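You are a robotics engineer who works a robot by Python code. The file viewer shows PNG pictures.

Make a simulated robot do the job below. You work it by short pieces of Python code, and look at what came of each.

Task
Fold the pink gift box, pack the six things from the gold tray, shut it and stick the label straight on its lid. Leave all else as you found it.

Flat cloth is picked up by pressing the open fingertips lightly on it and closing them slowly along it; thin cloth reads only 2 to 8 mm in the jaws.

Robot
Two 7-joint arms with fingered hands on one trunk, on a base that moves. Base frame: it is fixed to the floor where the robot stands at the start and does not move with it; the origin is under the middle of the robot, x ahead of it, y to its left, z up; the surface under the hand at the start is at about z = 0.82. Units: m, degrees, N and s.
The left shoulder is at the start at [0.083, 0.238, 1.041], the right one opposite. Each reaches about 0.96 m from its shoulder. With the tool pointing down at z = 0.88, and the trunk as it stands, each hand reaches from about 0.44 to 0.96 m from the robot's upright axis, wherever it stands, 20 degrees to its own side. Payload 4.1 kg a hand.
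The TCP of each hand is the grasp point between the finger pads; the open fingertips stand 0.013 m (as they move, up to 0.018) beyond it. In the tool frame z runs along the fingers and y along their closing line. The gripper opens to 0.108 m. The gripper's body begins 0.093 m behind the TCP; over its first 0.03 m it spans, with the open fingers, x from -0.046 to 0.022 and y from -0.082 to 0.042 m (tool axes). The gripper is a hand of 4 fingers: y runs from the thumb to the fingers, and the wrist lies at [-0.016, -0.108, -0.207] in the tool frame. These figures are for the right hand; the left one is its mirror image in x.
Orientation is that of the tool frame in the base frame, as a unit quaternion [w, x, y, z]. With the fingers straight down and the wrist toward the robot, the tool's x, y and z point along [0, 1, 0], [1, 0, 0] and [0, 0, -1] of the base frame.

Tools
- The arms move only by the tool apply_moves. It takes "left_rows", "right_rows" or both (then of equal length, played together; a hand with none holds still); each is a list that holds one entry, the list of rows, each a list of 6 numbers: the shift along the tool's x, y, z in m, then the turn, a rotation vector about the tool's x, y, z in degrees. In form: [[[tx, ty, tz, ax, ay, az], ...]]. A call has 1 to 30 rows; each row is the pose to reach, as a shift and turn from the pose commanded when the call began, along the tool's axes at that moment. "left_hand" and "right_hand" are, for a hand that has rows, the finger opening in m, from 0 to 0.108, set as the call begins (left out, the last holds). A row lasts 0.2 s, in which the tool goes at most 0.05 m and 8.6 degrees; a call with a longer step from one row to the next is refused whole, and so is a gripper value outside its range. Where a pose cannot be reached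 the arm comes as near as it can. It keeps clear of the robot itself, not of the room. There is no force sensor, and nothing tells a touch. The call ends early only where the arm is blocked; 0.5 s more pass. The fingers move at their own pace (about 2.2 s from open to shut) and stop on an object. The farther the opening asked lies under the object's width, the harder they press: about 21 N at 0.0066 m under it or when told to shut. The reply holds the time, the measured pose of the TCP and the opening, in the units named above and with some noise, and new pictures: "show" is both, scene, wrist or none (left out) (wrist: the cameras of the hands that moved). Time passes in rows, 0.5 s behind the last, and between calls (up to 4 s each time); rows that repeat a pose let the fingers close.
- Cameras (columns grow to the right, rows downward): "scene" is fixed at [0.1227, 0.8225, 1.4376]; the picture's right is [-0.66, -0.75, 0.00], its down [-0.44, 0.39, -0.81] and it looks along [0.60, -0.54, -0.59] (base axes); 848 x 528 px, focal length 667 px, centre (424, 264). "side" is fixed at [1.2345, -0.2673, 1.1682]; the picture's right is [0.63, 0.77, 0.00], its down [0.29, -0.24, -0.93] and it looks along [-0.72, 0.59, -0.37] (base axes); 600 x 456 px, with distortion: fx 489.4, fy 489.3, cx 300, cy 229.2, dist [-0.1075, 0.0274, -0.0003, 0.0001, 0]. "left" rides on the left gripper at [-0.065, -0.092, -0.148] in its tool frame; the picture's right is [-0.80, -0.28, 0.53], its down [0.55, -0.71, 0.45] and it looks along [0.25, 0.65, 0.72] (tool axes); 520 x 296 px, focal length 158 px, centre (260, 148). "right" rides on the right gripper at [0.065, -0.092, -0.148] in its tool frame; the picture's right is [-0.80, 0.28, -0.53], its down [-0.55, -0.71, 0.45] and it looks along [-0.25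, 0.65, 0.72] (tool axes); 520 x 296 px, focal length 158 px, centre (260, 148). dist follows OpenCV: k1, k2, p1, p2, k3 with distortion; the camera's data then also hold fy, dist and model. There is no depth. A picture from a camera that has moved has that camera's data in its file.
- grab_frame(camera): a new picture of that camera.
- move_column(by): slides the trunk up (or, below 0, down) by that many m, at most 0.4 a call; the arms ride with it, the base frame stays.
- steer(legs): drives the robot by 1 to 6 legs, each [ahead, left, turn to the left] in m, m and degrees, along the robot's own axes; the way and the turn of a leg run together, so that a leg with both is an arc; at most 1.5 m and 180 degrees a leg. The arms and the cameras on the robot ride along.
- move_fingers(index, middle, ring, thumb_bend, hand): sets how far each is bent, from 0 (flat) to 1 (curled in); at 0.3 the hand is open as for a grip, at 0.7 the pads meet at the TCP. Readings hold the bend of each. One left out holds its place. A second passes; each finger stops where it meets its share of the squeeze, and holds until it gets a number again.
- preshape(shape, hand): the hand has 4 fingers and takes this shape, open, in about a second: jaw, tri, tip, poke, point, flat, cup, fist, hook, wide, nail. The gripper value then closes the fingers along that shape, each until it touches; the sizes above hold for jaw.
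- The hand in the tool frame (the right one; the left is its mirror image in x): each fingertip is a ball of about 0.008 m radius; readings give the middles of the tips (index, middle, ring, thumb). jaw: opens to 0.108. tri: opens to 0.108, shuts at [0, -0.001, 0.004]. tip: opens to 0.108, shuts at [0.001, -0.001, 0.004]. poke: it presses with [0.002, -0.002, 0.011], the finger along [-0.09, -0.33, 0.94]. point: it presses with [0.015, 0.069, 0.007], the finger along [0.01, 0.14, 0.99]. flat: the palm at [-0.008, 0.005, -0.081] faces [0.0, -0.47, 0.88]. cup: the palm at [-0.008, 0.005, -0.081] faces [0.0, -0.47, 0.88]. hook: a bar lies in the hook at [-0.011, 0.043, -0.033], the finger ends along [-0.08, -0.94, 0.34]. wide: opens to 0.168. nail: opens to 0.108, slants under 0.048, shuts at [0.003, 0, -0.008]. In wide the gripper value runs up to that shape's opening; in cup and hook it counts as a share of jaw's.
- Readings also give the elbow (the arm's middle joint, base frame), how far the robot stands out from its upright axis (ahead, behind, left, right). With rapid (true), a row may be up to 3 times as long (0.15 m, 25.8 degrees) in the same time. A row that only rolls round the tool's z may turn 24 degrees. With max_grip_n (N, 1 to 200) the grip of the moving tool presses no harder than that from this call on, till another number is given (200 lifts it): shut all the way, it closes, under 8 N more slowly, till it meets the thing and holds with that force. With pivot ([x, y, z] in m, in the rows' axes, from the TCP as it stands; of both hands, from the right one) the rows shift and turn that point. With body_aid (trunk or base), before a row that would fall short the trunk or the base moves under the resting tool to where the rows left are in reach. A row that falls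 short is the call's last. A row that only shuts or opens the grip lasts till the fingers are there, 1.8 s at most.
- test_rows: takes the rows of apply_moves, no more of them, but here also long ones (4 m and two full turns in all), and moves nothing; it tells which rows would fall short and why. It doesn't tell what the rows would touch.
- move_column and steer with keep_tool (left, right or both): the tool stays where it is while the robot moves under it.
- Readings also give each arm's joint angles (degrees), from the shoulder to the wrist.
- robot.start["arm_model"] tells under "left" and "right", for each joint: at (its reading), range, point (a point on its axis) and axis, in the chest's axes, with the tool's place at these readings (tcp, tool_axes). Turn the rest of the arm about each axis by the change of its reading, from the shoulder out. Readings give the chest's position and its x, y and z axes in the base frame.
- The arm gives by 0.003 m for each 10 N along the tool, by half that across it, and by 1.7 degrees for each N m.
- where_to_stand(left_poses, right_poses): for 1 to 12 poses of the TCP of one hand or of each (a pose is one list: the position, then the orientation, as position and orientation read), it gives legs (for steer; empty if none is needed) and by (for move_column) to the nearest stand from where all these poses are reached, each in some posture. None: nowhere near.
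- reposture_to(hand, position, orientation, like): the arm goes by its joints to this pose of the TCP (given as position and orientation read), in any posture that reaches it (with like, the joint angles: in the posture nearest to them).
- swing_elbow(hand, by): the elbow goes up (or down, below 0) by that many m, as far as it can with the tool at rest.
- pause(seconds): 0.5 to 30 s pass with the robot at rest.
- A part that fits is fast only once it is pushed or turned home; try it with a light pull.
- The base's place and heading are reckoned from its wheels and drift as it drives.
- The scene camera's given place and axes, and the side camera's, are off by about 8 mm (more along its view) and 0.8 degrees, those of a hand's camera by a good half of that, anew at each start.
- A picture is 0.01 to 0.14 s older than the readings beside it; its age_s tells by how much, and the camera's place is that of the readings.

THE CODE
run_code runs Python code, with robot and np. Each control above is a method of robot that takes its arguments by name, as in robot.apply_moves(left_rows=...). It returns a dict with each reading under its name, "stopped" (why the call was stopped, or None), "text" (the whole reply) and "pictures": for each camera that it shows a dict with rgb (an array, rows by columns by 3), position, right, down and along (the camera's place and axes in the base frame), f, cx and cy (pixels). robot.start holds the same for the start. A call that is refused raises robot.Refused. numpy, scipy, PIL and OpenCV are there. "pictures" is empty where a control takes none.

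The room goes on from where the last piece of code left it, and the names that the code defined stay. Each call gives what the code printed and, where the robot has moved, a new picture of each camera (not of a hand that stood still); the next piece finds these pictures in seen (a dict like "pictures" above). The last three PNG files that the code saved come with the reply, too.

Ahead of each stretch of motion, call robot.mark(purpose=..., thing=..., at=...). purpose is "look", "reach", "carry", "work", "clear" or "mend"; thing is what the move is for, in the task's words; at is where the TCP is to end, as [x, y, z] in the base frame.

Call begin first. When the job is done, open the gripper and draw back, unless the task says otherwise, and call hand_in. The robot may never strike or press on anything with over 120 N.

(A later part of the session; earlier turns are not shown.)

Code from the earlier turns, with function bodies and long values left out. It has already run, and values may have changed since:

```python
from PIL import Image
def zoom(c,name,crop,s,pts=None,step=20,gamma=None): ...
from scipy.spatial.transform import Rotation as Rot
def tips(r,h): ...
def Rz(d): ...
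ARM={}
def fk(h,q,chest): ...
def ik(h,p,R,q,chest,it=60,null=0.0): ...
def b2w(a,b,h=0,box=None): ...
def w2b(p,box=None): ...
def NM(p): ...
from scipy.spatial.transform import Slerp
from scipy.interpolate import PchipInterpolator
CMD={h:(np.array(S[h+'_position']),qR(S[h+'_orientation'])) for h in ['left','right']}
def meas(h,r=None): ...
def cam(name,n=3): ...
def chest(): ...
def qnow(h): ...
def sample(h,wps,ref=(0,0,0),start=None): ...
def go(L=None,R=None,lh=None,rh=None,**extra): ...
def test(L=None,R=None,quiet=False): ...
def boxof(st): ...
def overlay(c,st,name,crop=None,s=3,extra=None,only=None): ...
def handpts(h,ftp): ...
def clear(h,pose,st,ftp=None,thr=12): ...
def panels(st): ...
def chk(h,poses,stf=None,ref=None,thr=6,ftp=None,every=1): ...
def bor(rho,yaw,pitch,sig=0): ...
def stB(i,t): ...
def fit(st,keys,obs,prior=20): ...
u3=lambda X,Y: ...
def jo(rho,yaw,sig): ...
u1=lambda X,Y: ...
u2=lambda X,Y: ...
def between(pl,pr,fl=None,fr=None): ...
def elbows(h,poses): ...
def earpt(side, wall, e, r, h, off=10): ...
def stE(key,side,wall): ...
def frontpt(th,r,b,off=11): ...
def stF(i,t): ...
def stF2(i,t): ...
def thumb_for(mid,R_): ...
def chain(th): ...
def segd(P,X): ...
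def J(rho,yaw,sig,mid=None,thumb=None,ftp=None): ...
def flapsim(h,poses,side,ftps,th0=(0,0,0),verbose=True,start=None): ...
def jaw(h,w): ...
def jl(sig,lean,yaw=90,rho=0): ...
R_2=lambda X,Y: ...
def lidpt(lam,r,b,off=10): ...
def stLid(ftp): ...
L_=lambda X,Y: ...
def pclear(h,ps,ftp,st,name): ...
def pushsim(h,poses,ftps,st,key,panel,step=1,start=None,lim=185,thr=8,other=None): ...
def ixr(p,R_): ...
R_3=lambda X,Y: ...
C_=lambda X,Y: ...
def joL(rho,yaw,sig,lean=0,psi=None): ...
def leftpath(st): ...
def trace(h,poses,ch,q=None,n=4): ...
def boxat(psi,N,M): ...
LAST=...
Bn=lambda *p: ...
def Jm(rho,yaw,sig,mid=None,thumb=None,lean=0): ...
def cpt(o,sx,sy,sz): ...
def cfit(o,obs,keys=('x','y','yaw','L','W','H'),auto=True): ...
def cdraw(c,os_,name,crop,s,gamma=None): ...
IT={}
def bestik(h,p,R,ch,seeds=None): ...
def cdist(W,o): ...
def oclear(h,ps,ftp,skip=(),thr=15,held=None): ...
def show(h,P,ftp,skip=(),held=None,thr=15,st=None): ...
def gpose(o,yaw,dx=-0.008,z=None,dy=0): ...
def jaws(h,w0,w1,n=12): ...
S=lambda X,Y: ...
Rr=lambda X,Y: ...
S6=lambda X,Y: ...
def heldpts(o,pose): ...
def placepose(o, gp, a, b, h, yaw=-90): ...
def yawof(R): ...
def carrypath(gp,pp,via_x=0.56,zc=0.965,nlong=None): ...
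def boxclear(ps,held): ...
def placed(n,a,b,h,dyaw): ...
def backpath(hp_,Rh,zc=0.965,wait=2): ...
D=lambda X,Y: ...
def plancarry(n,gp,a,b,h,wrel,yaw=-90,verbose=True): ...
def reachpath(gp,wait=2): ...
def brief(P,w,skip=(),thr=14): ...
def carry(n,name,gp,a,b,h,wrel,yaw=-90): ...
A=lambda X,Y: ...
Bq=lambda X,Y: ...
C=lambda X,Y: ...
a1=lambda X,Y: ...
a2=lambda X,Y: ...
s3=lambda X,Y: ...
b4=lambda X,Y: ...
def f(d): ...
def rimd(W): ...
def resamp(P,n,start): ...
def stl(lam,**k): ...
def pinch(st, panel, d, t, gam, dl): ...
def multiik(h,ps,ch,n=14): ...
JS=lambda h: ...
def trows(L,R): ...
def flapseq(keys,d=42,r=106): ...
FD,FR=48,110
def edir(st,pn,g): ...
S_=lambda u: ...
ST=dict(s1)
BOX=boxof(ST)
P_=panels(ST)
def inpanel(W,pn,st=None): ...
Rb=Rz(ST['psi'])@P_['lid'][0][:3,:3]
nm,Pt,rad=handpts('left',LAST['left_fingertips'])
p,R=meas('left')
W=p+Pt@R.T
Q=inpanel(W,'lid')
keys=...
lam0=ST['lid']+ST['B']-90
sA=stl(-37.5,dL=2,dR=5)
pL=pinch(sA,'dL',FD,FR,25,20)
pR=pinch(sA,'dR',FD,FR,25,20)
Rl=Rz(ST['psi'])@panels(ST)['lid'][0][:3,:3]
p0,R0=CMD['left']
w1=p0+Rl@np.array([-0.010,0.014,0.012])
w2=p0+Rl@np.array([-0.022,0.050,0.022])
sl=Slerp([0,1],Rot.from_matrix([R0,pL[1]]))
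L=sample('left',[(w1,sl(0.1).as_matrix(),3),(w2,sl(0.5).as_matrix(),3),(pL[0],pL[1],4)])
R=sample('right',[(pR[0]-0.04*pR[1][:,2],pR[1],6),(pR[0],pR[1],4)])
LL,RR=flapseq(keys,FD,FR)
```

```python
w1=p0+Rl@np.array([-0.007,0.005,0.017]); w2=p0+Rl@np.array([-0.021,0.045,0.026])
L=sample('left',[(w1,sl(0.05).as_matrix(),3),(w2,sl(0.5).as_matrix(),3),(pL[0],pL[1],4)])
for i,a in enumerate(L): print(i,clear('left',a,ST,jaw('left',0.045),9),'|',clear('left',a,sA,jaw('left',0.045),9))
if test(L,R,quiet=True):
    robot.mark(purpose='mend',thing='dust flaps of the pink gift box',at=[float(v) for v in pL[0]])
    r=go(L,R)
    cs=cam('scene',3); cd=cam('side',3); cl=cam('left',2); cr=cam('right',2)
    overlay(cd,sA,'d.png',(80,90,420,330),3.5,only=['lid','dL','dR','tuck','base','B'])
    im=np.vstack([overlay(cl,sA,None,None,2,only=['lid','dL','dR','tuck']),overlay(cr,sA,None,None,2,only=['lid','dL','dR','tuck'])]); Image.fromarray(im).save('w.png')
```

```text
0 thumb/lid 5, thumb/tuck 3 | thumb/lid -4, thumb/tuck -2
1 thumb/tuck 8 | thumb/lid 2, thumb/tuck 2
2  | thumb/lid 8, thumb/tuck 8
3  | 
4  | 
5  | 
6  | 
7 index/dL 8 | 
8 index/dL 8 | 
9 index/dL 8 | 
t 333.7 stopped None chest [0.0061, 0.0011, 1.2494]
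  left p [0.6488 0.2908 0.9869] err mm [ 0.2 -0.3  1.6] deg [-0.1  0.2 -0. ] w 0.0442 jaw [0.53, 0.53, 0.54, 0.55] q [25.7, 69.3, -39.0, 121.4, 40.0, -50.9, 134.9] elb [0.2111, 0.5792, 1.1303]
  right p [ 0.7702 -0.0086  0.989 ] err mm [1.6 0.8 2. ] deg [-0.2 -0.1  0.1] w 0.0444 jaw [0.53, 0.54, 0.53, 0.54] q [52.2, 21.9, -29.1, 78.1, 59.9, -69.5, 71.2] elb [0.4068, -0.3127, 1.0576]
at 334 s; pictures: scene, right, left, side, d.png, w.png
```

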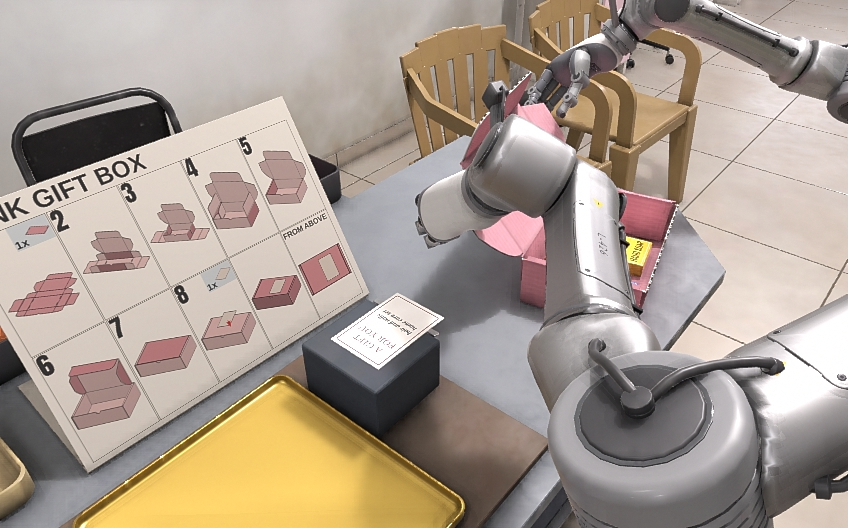

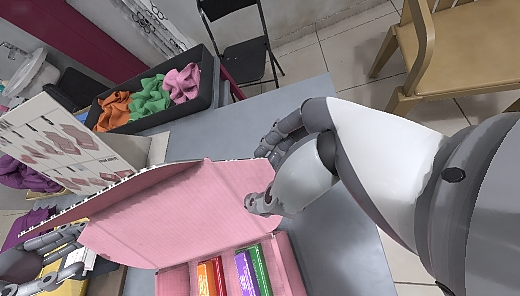

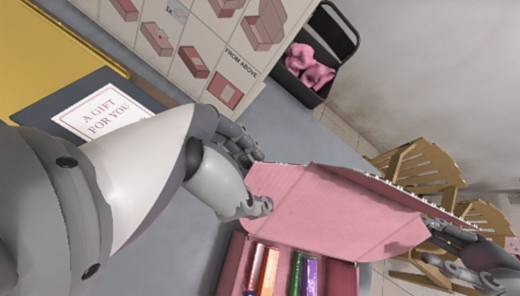

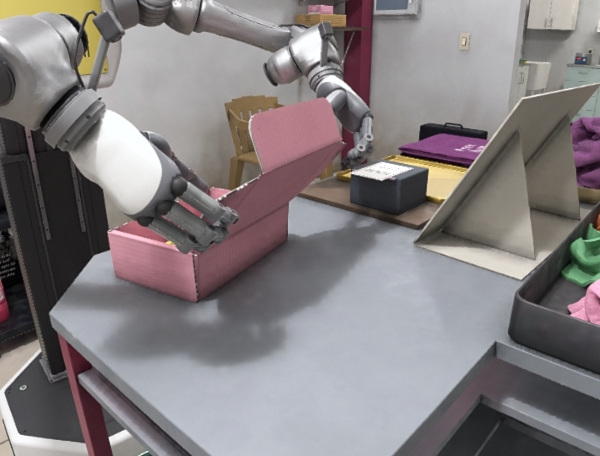

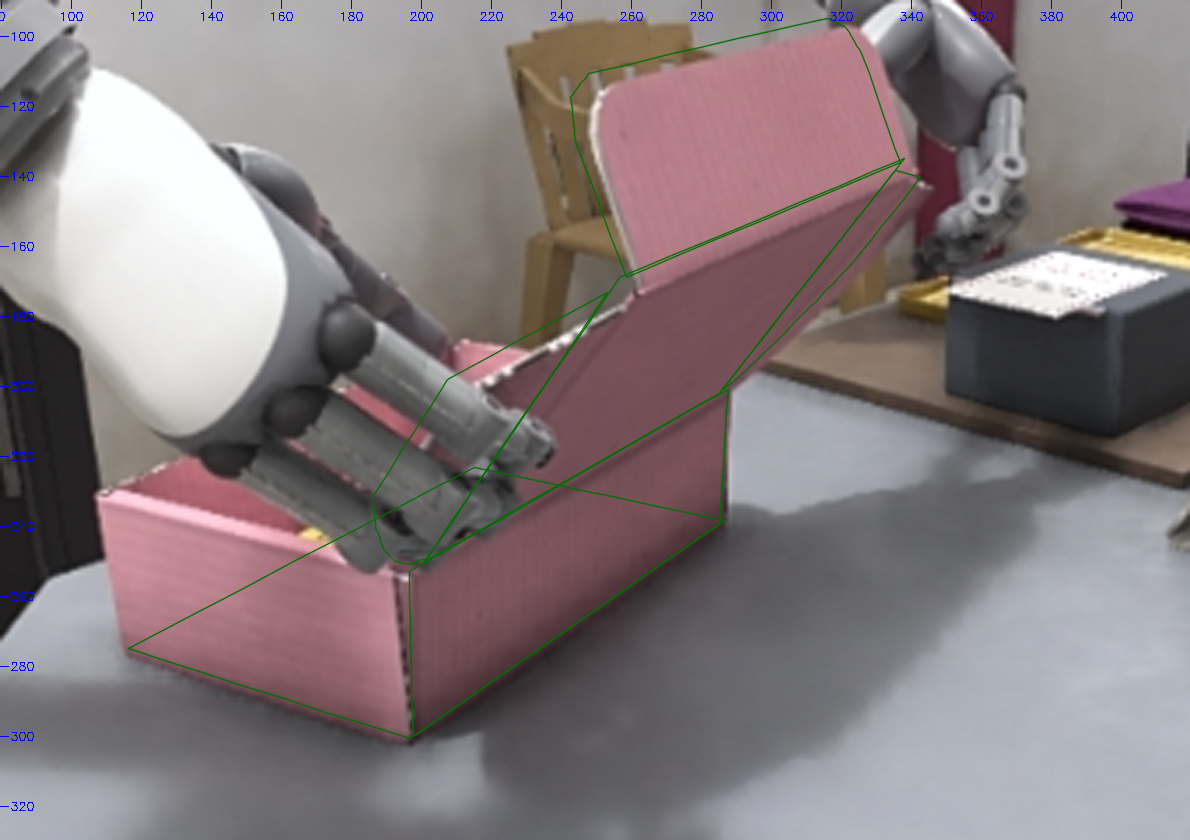

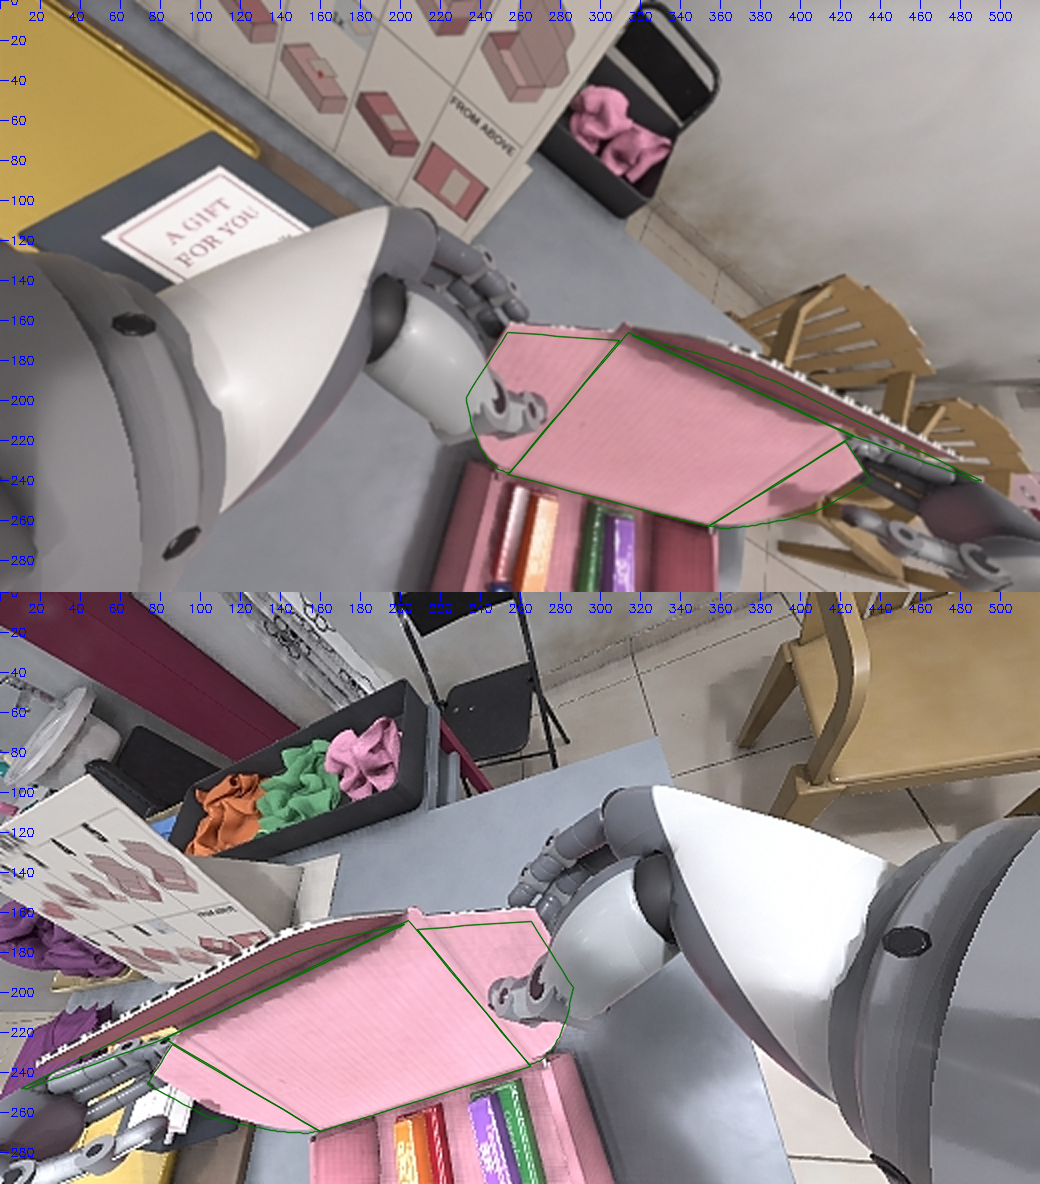

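```python
ST['lid']=-40.3+90-ST['B']
keys=np.array([(-37.5,3,25,20),(-35,25,25,24),(-31,50,25,8),(-26,75,26,-10),(-20,94,28,-24),(-5,94,34,-24),(12,94,42,-24),(30,94,50,-24),(46,94,58,-24)],float)
kk=PchipInterpolator(np.arange(len(keys)),keys)
def seg(u0,u1,n): return flapseq([tuple(k) for k in kk(np.linspace(u0,u1,n+1)[1:])],FD,FR)
L,R=seg(0,2,9)
if test(L,R):
    robot.mark(purpose='reach',thing='dust flaps of the pink gift box',at=[float(v) for v in CMD['left'][0]])
    r=go([CMD['left']],[CMD['right']],lh=0.0,rh=0.0,max_grip_n=20)
    if 0.0005<r['left_grip_width']<0.008 and 0.0005<r['right_grip_width']<0.008:
        robot.mark(purpose='work',thing='dust flaps of the pink gift box',at=[float(v) for v in L[-1][0]])
        r=go(L,R)
        sB=stl(-31,dL=50,dR=50)
    else: sB=sA
    cs=cam('scene',3); cd=cam('side',3); cl=cam('left',2); cr=cam('right',2)
    overlay(cd,sB,'d.png',(80,60,420,330),3.5,only=['lid','dL','dR','tuck','base','B'])
    im=np.vstack([overlay(cl,sB,None,None,2,only=['lid','dL','dR','tuck']),overlay(cr,sB,None,None,2,only=['lid','dL','dR','tuck'])]); Image.fromarray(im).save('w.png')
```

```text
left 9 [0.006 7.668]
right 9 [0.006 5.956]
every row is in reach
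t 336.6 stopped None chest [0.0059, 0.001, 1.2494]
  left p [0.6474 0.2918 0.985 ] err mm [-1.2  0.7 -0.3] deg [-0.3  0.6  0. ] w 0.0 jaw [0.7, 0.71, 0.7, 0.7] q [25.8, 69.3, -39.1, 121.3, 40.5, -50.9, 134.7] elb [0.2107, 0.5776, 1.133]
  right p [ 0.7698 -0.0089  0.9895] err mm [1.2 0.5 2.5] deg [-0.1 -0.1  0.3] w 0.0 jaw [0.71, 0.71, 0.7, 0.69] q [52.2, 21.9, -29.0, 78.1, 60.1, -69.6, 71.0] elb [0.4068, -0.3127, 1.0576]
at 337 s; pictures: scene, right, left, side, d.png, w.png
```

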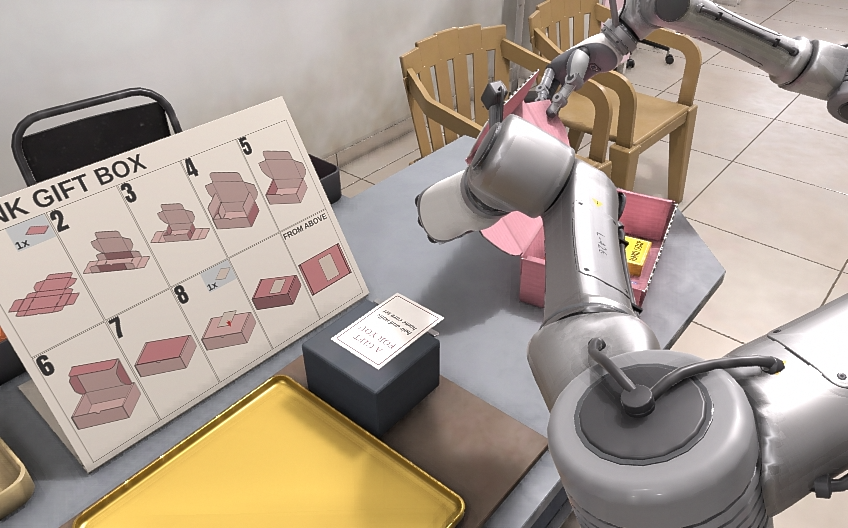

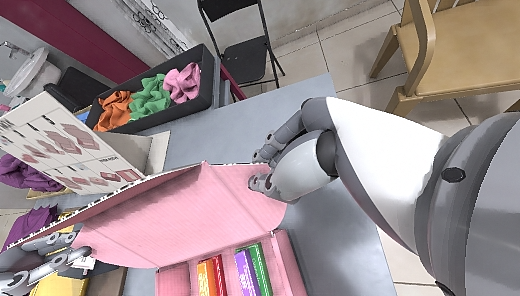

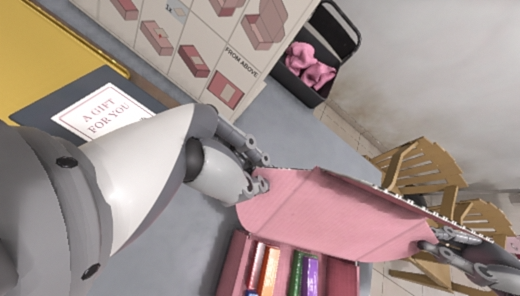

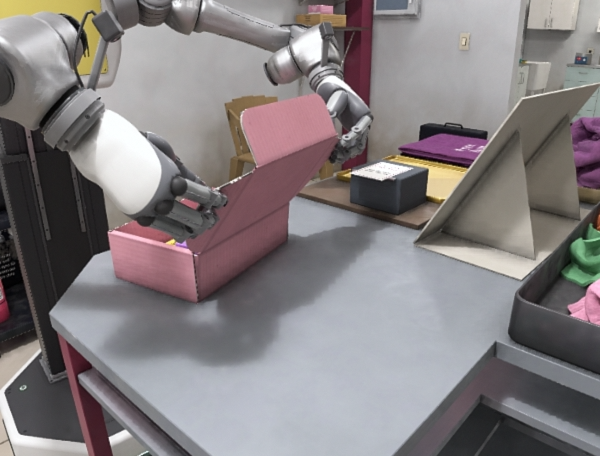

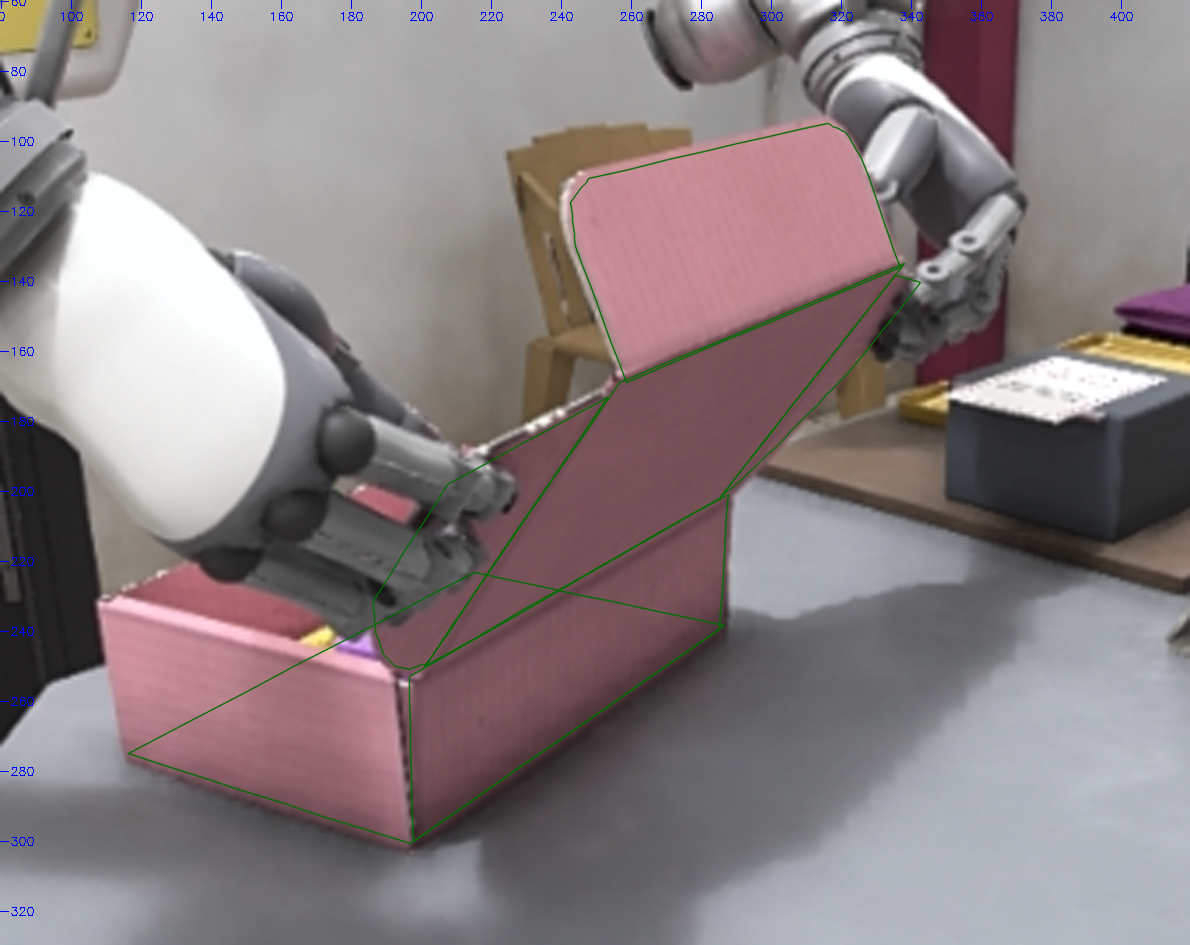

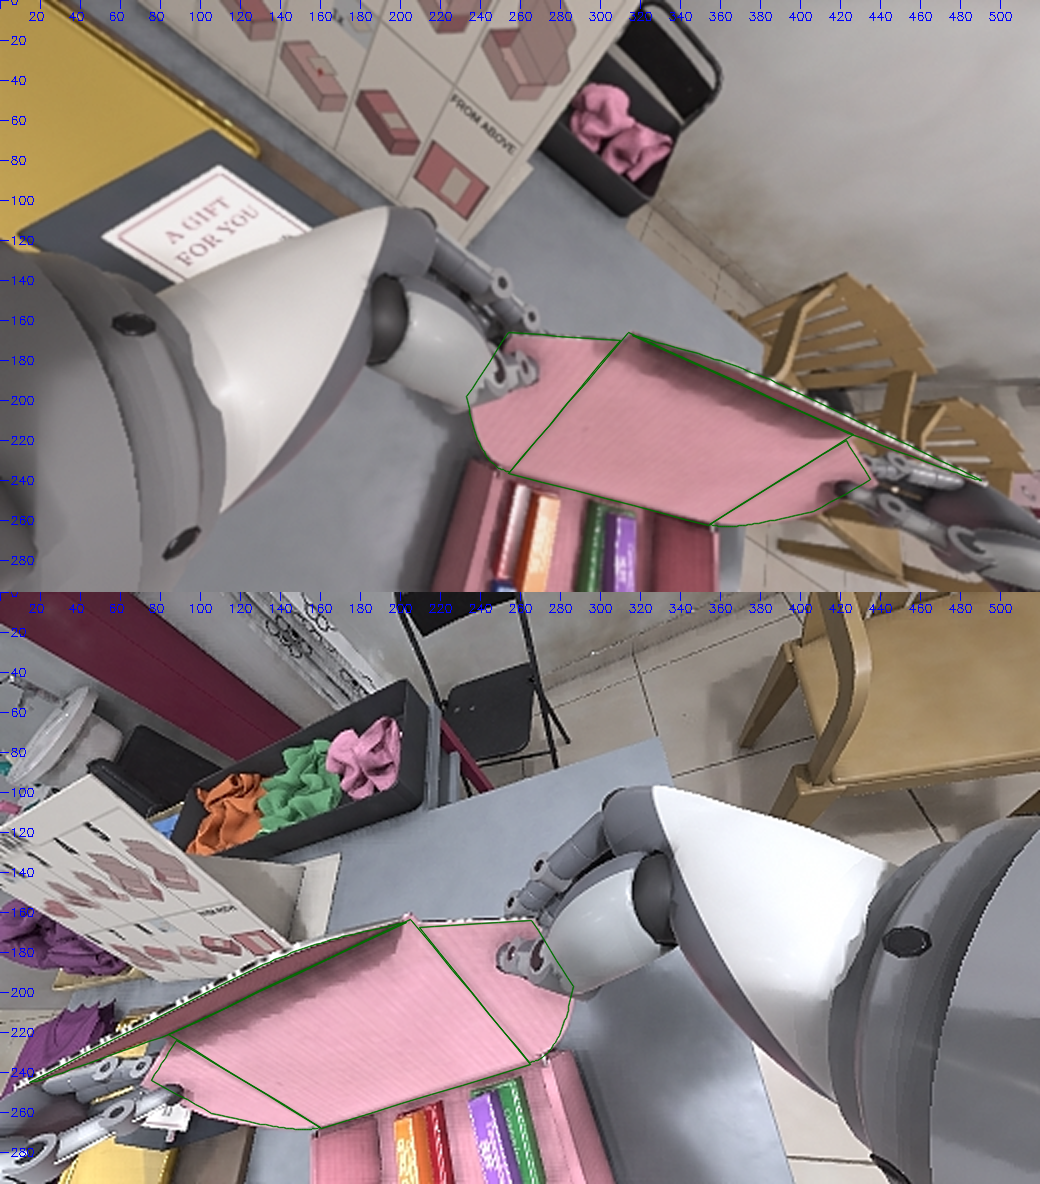

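```python
def look(st,only=('lid','dL','dR','tuck','base','B'),crop=(60,60,400,330),sc=None):
    global cs,cd,cl,cr
    cs=cam('scene',3); cd=cam('side',3); cl=cam('left',2); cr=cam('right',2)
    overlay(cd,st,'d.png',crop,3.5,only=only)
    if sc: overlay(cs,st,'s.png',sc,3.5,only=only)
    im=np.vstack([overlay(cl,st,None,None,2,only=only),overlay(cr,st,None,None,2,only=only)]); Image.fromarray(im).save('w.png')
robot.mark(purpose='work',thing='dust flaps of the pink gift box',at=[float(v) for v in L[-1][0]])
r=go(L,R)
sB=stl(-31,dL=50,dR=50); look(sB)
```

```text
t 338.9 stopped None chest [0.0051, 0.0023, 1.2464]
  left p [0.6179 0.2607 1.0112] err mm [1.1 2.4 0.2] deg [0.2 0.2 0.3] w 0.0 jaw [0.7, 0.7, 0.7, 0.7] q [40.9, 52.5, -50.0, 131.3, 24.2, -111.9, 162.7] elb [0.3149, 0.5002, 1.0882]
  right p [ 0.7256 -0.0089  1.011 ] err mm [ 0.7 -1.4 -0. ] deg [-0.2  0.  -0.3] w 0.0 jaw [0.71, 0.71, 0.71, 0.69] q [46.6, 18.2, -38.4, 101.6, 17.3, -90.0, 110.3] elb [0.3783, -0.2965, 1.0156]
at 339 s; pictures: scene, right, left, side, d.png, w.png
```

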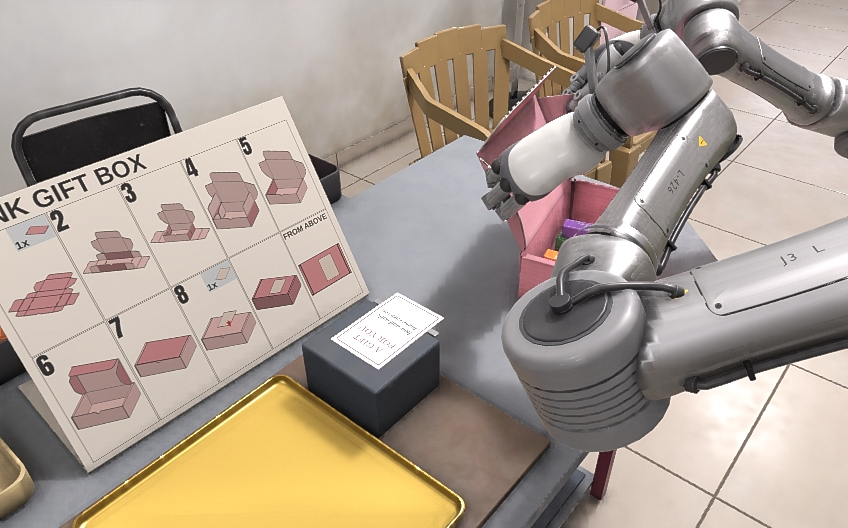

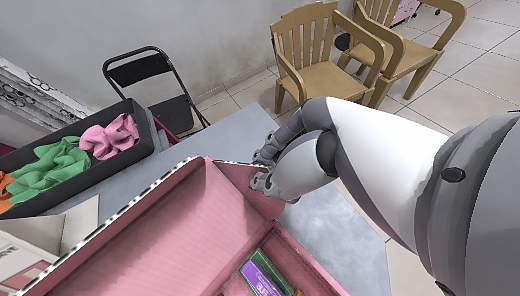

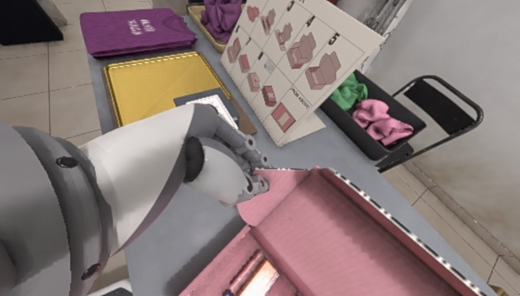

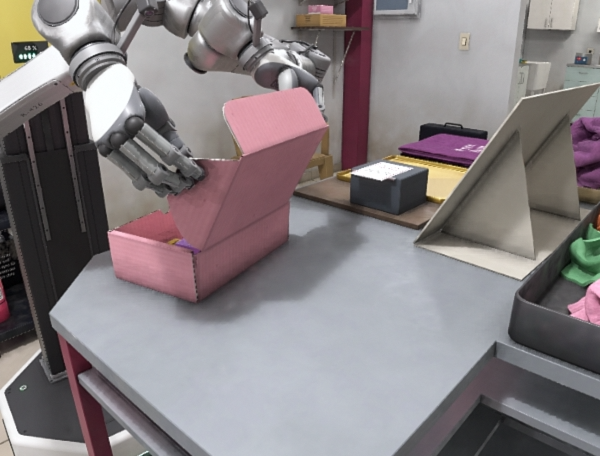

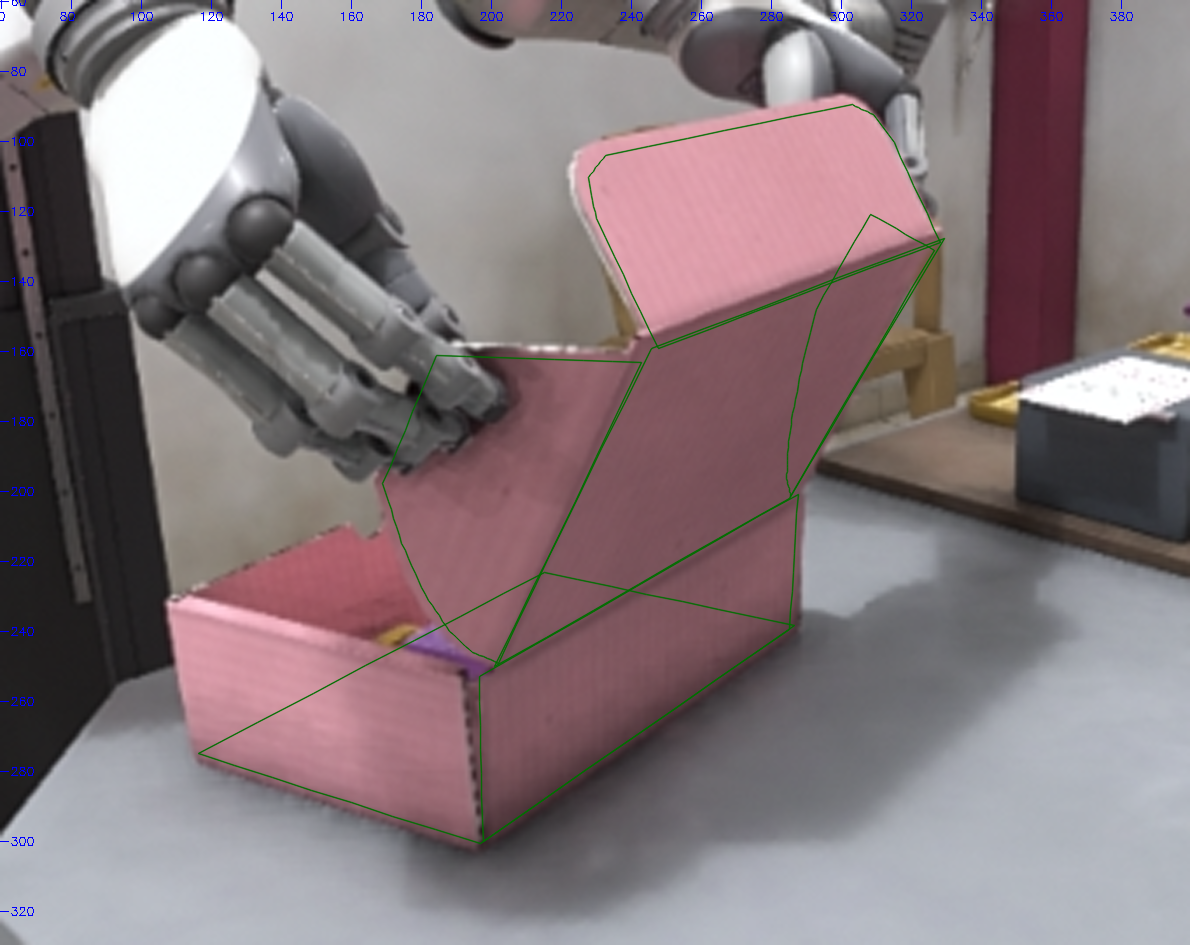

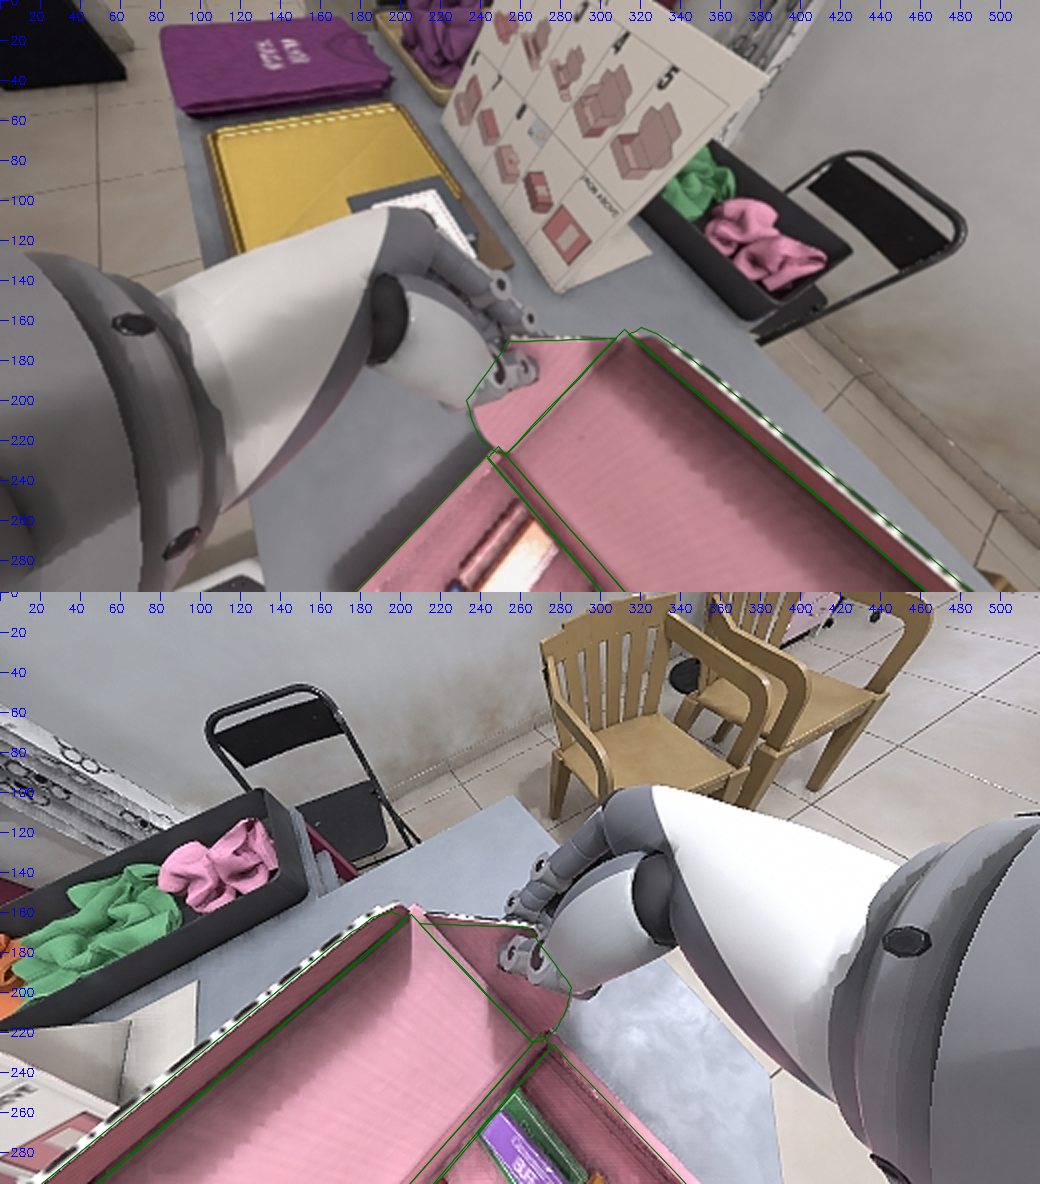

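```python
print(ARM['left']['lim'].T)
zoom(cd,'d.png',(150,120,340,310),6,step=10)
L,R=seg(2,4,8)
print(test(L,R))
L2,R2=seg(2,8,24); print(test(L2,R2))
for ps,t in zip(L2,trace('left',L2,chest())): print(np.round(ps[0],3),np.round(t).astype(int))
```

```text
[[ -66.  -23. -147.    2. -164. -115. -172.]
 [ 170.  147.  147.  144.  164.  115.  172.]]
left 8 [0.007 2.974]
right 8 [0.007 2.974]
left hand would fall short: row 3, 4, 5, 6, 7, 8 (row 3: joint 6, 7 at its end (1 is at the shoulder); short by 0.009 m and 3.0 degrees; another posture of the arm reaches the last pose; with body_aid the robot looks for a place from which the rows are in reach)
False
left 24 [0.01  2.974]
right 24 [0.01  2.974]
left hand would fall short: row 3, 4, 5, 6, 7, 8, 9, 10, 11, 12, 13, 14, 15, 16, 17, 18, 19, 20, 21, 22, 23 (row 3: joint 6, 7 at its end (1 is at the shoulder); short by 0.009 m and 3.0 degrees; another posture of the arm reaches the last pose; with body_aid the robot looks for a place from which the rows are in reach)
False
[0.614 0.252 1.013] [  40   48  -49  130   22 -114  163   15    1]
[0.611 0.246 1.015] [  45   51  -55  131   27 -114  171   18    1]
[0.608 0.24  1.016] [  45   48  -54  131   26 -114  171   42    1]
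[0.606 0.234 1.017] [  45   45  -54  131   25 -114  171   65    1]
[0.605 0.228 1.017] [  44   42  -53  131   22 -114  171   87    1]
[0.604 0.222 1.018] [  43   39  -51  130   19 -114  171  108    1]
[0.602 0.217 1.018] [  42   35  -50  129   15 -114  171  123    1]
[0.599 0.214 1.017] [  41   33  -50  129   11 -114  171  130    1]
[0.594 0.212 1.017] [  40   32  -50  130    6 -114  171  132    1]
[0.586 0.209 1.016] [  22   -7  -19  118  -47 -112  119    0    3]
[0.578 0.205 1.014] [  17  -15  -16  118  -55 -102  114    0    8]
[0.57  0.202 1.011] [  14  -14  -19  119  -56 -100  117    0    9]
[0.563 0.199 1.008] [ 12 -13 -22 120 -57 -98 119   0  10]
[0.555 0.196 1.004] [  9 -13 -24 121 -59 -96 122   0  10]
[0.548 0.193 1.   ] [  6 -12 -26 121 -60 -93 125   0  11]
[0.541 0.19  0.994] [  3 -11 -28 121 -62 -91 128   0  12]
[0.534 0.187 0.989] [  0 -10 -30 121 -64 -88 132   0  13]
[0.527 0.185 0.982] [ -3  -9 -32 120 -66 -84 136   0  14]
[0.521 0.182 0.975] [ -5  -8 -33 119 -69 -81 140   0  15]
[0.516 0.18  0.968] [ -8  -7 -34 118 -71 -78 145   0  16]
[0.511 0.178 0.96 ] [ -9  -6 -35 116 -74 -76 149   0  17]
[0.507 0.176 0.953] [-11  -5 -35 115 -76 -74 153   0  18]
[0.504 0.175 0.945] [-12  -4 -36 113 -79 -72 158   0  14]
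[0.501 0.174 0.938] [-13  -2 -36 111 -81 -71 162   0  10]
at 339 s; pictures: scene, side, d.png
```

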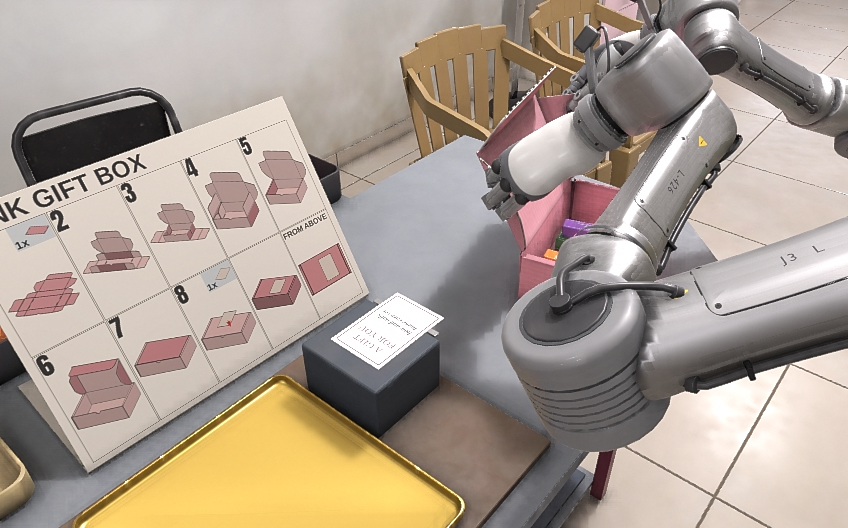

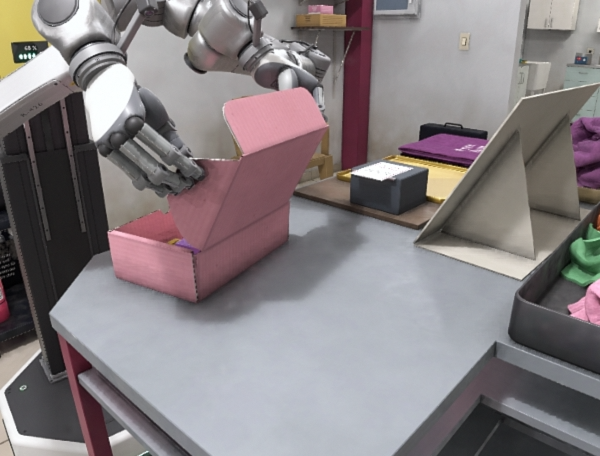

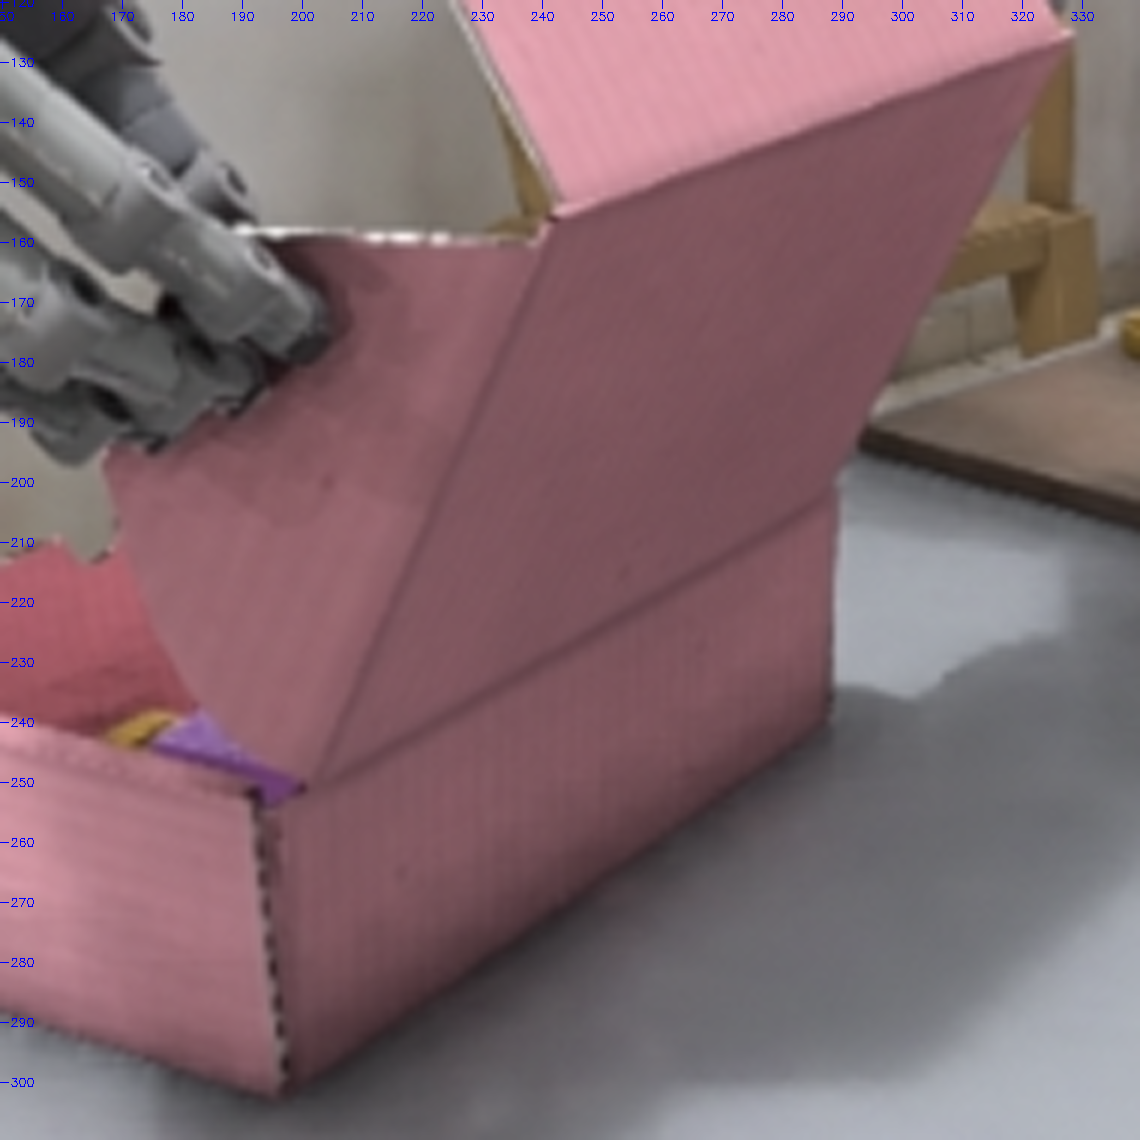

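```python
def selfm(h,ps,ch,q0,steps_=60,ds=4):
    # follow the null space both ways ignoring limits
    lim0=ARM[h]['lim'].copy(); ARM[h]['lim']=np.array([[-400,400]]*7,float)
    try:
        q,e,_=ik(h,*ps,q0,ch,it=200); out=[]
        for sg in (1,-1):
            qq=q.copy(); prev=None; o=[]
            for i in range(steps_):
                pp,RR,pts,axs=fk(h,qq,ch); J=np.vstack([np.cross(axs,pp-pts).T,0.25*axs.T]); n=np.linalg.svd(J)[2][-1]
                n=n*np.sign(n@prev) if prev is not None else n*np.sign(n[1])*sg; prev=n
                qq,e,_=ik(h,*ps,qq+ds*n,ch,it=20); o.append(np.r_[qq,fk(h,qq,ch)[2][3]])
            out=o[::-1] if sg==1 else out+o
    finally: ARM[h]['lim']=lim0
    out=np.array(out); mg=np.min(np.minimum(out[:,:7]-lim0[:,0],lim0[:,1]-out[:,:7]),1)
    return np.c_[out,mg]
np.set_printoptions(suppress=True,linewidth=160)
S=selfm('left',CMD['left'],chest(),qnow('left'),35)
for s in S[::3]: print(np.round(s[:7]).astype(int),np.round(s[7:10],3),round(s[10]))
```

```text
[ 112   57 -141  133   40  -66  214] [0.383 0.424 1.435] -42
[ 107   61 -134  134   40  -71  210] [0.379 0.449 1.409] -38
[ 101   63 -126  134   40  -76  205] [0.374 0.47  1.383] -33
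[  94   65 -118  134   40  -80  201] [0.369 0.487 1.356] -29
[  88   67 -110  134   39  -84  197] [0.363 0.5   1.329] -25
[  81   67 -101  134   39  -88  194] [0.358 0.511 1.301] -22
[ 74  67 -93 134  38 -92 190] [0.352 0.518 1.272] -18
[ 68  66 -85 134  37 -95 186] [0.347 0.523 1.243] -14
[ 61  64 -77 133  35 -99 182] [0.341 0.525 1.212] -10
[  55   62  -69  133   33 -102  177] [0.334 0.523 1.179] -5
[  49   59  -62  132   30 -106  172] [0.327 0.518 1.145] 0
[  44   55  -55  131   27 -109  167] [0.32  0.508 1.11 ] 5
[  38   49  -46  130   21 -113  158] [0.311 0.487 1.065] 2
[  35   44  -41  129   16 -116  152] [0.304 0.467 1.033] -1
[  32   38  -36  128   11 -117  145] [0.297 0.442 1.004] -2
[  30   33  -32  126    5 -118  137] [0.291 0.415 0.979] -3
[  28   27  -27  125   -1 -119  130] [0.285 0.385 0.958] -4
[  27   21  -23  124   -7 -118  123] [0.28  0.352 0.941] -3
[  26   16  -19  123  -13 -117  115] [0.275 0.318 0.928] -2
[  25   10  -15  121  -19 -115  108] [0.272 0.282 0.919] 0
[  25    4  -10  120  -24 -113  101] [0.268 0.245 0.914] 2
[  26   -2   -6  119  -30 -110   94] [0.266 0.207 0.914] 5
[  26   -8   -1  118  -35 -106   88] [0.264 0.169 0.919] 9
[  28  -15    5  118  -39 -102   82] [0.263 0.131 0.929] 8
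at 339 s; pictures: none, as the robot has not moved
```

```python
def barrier(ps,ch):
    S=selfm('left',ps,ch,qnow('left'),30,5); ok=(S[:,1]<53)&(S[:,1]>-12)&(S[:,9]<ch[2]-0.1)
    return round(S[ok,10].min()),np.round(S[ok][S[ok,10].argmin(),:7]).astype(int)
for k in [(-31,50,25,8),(-31,50,25,0),(-31,50,25,-8),(-31,50,15,8),(-31,50,35,8),(-29,60,25,-8),(-28,68,25,-18),(-31,68,25,-20),(-36,68,25,-20),(-28,68,35,-18),(-28,68,15,-18)]:
    ps=flapseq([k],FD,FR)[0][0]
    print(k,barrier(ps,chest()),barrier(ps,chest()+[0,0,0.08])[0],barrier(ps,chest()+[0,0,0.16])[0],barrier(ps,chest()+[-0.06,0,0])[0])
```

```text
(-31, 50, 25, 8) (-4, array([  28,   28,  -28,  125,    0, -119,  131])) 5 -5 3
(-31, 50, 25, 0) (1, array([  24,   18,  -15,  126,   -2, -114,  116])) 13 5 6
(-31, 50, 25, -8) (3, array([  24,    8,   -3,  126,   -2, -112,  102])) 13 12 9
(-31, 50, 15, 8) (3, array([  26,   34,  -35,  128,   -3, -112,  145])) -5 -16 1
(-31, 50, 35, 8) (-10, array([  32,   24,  -23,  121,    3, -125,  120])) 1 6 -4
(-29, 60, 25, -8) (-2, array([  25,   21,  -20,  127,   -1, -117,  126])) 9 -1 4
(-28, 68, 25, -18) (-2, array([  25,   17,  -17,  127,   -2, -117,  125])) 2 -3 4
(-31, 68, 25, -20) (-3, array([  26,   12,  -11,  125,   -2, -118,  118])) 9 0 3
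(-36, 68, 25, -20) (-6, array([  29,   10,   -7,  121,    0, -121,  115])) 6 3 0
(-28, 68, 35, -18) (-11, array([  30,   13,  -12,  123,    1, -126,  118])) 1 4 -5
(-28, 68, 15, -18) (4, array([  31,   50,  -47,  134,   11, -102,  168])) -4 -13 2
at 339 s; pictures: none, as the robot has not moved
```

```python
for k in [(-29,60,25,-20),(-29,60,21,-20),(-27,60,25,-20),(-24,60,25,-20),(-24,60,21,-16),(-20,60,25,-20),(-20,60,25,-14),(-20,60,21,-10),(-27,64,21,-20),(-22,68,22,-20),(-15,68,25,-20)]:
    ps=flapseq([k],FD,FR)[0][0]
    print(k,barrier(ps,chest()))
```

```text
(-29, 60, 25, -20) (3, array([  24,    4,    0,  127,   -3, -112,  102]))
(-29, 60, 21, -20) (7, array([  21,    5,   -3,  128,   -3, -108,  105]))
(-27, 60, 25, -20) (4, array([  22,    6,   -3,  128,   -2, -111,  105]))
(-24, 60, 25, -20) (7, array([  20,    6,   -5,  130,   -5, -108,  104]))
(-24, 60, 21, -16) (8, array([ 27,  52, -42, 136,  14, -96, 160]))
(-20, 60, 25, -20) (7, array([ 24,  51, -38, 137,  14, -93, 155]))
(-20, 60, 25, -14) (7, array([  29,   51,  -44,  137,   12, -100,  160]))
(-20, 60, 21, -10) (6, array([  31,   52,  -51,  136,    5, -103,  166]))
(-27, 64, 21, -20) (7, array([  20,   13,  -12,  130,   -4, -108,  117]))
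(-22, 68, 22, -20) (6, array([  31,   51,  -47,  136,   12, -102,  166]))
(-15, 68, 25, -20) (5, array([  30,   51,  -51,  138,    4, -103,  167]))
at 339 s; pictures: none, as the robot has not moved
```

```python
kB=(-20,66,24,-20)
print(barrier(flapseq([kB],FD,FR)[0][0],chest()))
def lin(k0,k1,n): 
    u=np.linspace(0,1,n+1)[1:]; u=0.5*u+0.5*(3*u**2-2*u**3)
    return flapseq([tuple(np.array(k0)*(1-t)+np.array(k1)*t) for t in u],FD,FR)
L,R=lin((-31,50,25,8),kB,5)
if test(L,R):
    robot.mark(purpose='work',thing='dust flaps of the pink gift box',at=[float(v) for v in L[-1][0]])
    r=go(L,R)
    sB=stl(-20,dL=66,dR=66); look(sB)
```

```text
(7, array([  30,   52,  -47,  137,   12, -100,  165]))
left 5 [0.008 3.76 ]
right 5 [0.008 3.76 ]
every row is in reach
t 340.6 stopped None chest [0.0051, 0.0013, 1.2463]
  left p [0.5938 0.2389 1.0162] err mm [-0.3  1.3  0.7] deg [0.2 0.2 0.2] w 0.0 jaw [0.7, 0.71, 0.71, 0.69] q [29.0, 51.1, -44.3, 137.9, 11.5, -101.5, 163.0] elb [0.261, 0.5088, 1.042]
  right p [ 0.6942 -0.0125  1.0142] err mm [-0.  -4.  -1.3] deg [-0.7 -0.  -0.4] w 0.0 jaw [0.71, 0.71, 0.71, 0.68] q [38.1, 19.4, -32.0, 109.9, 22.9, -81.8, 109.4] elb [0.3395, -0.3159, 0.9808]
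at 341 s; pictures: scene, right, left, side, d.png, w.png
```

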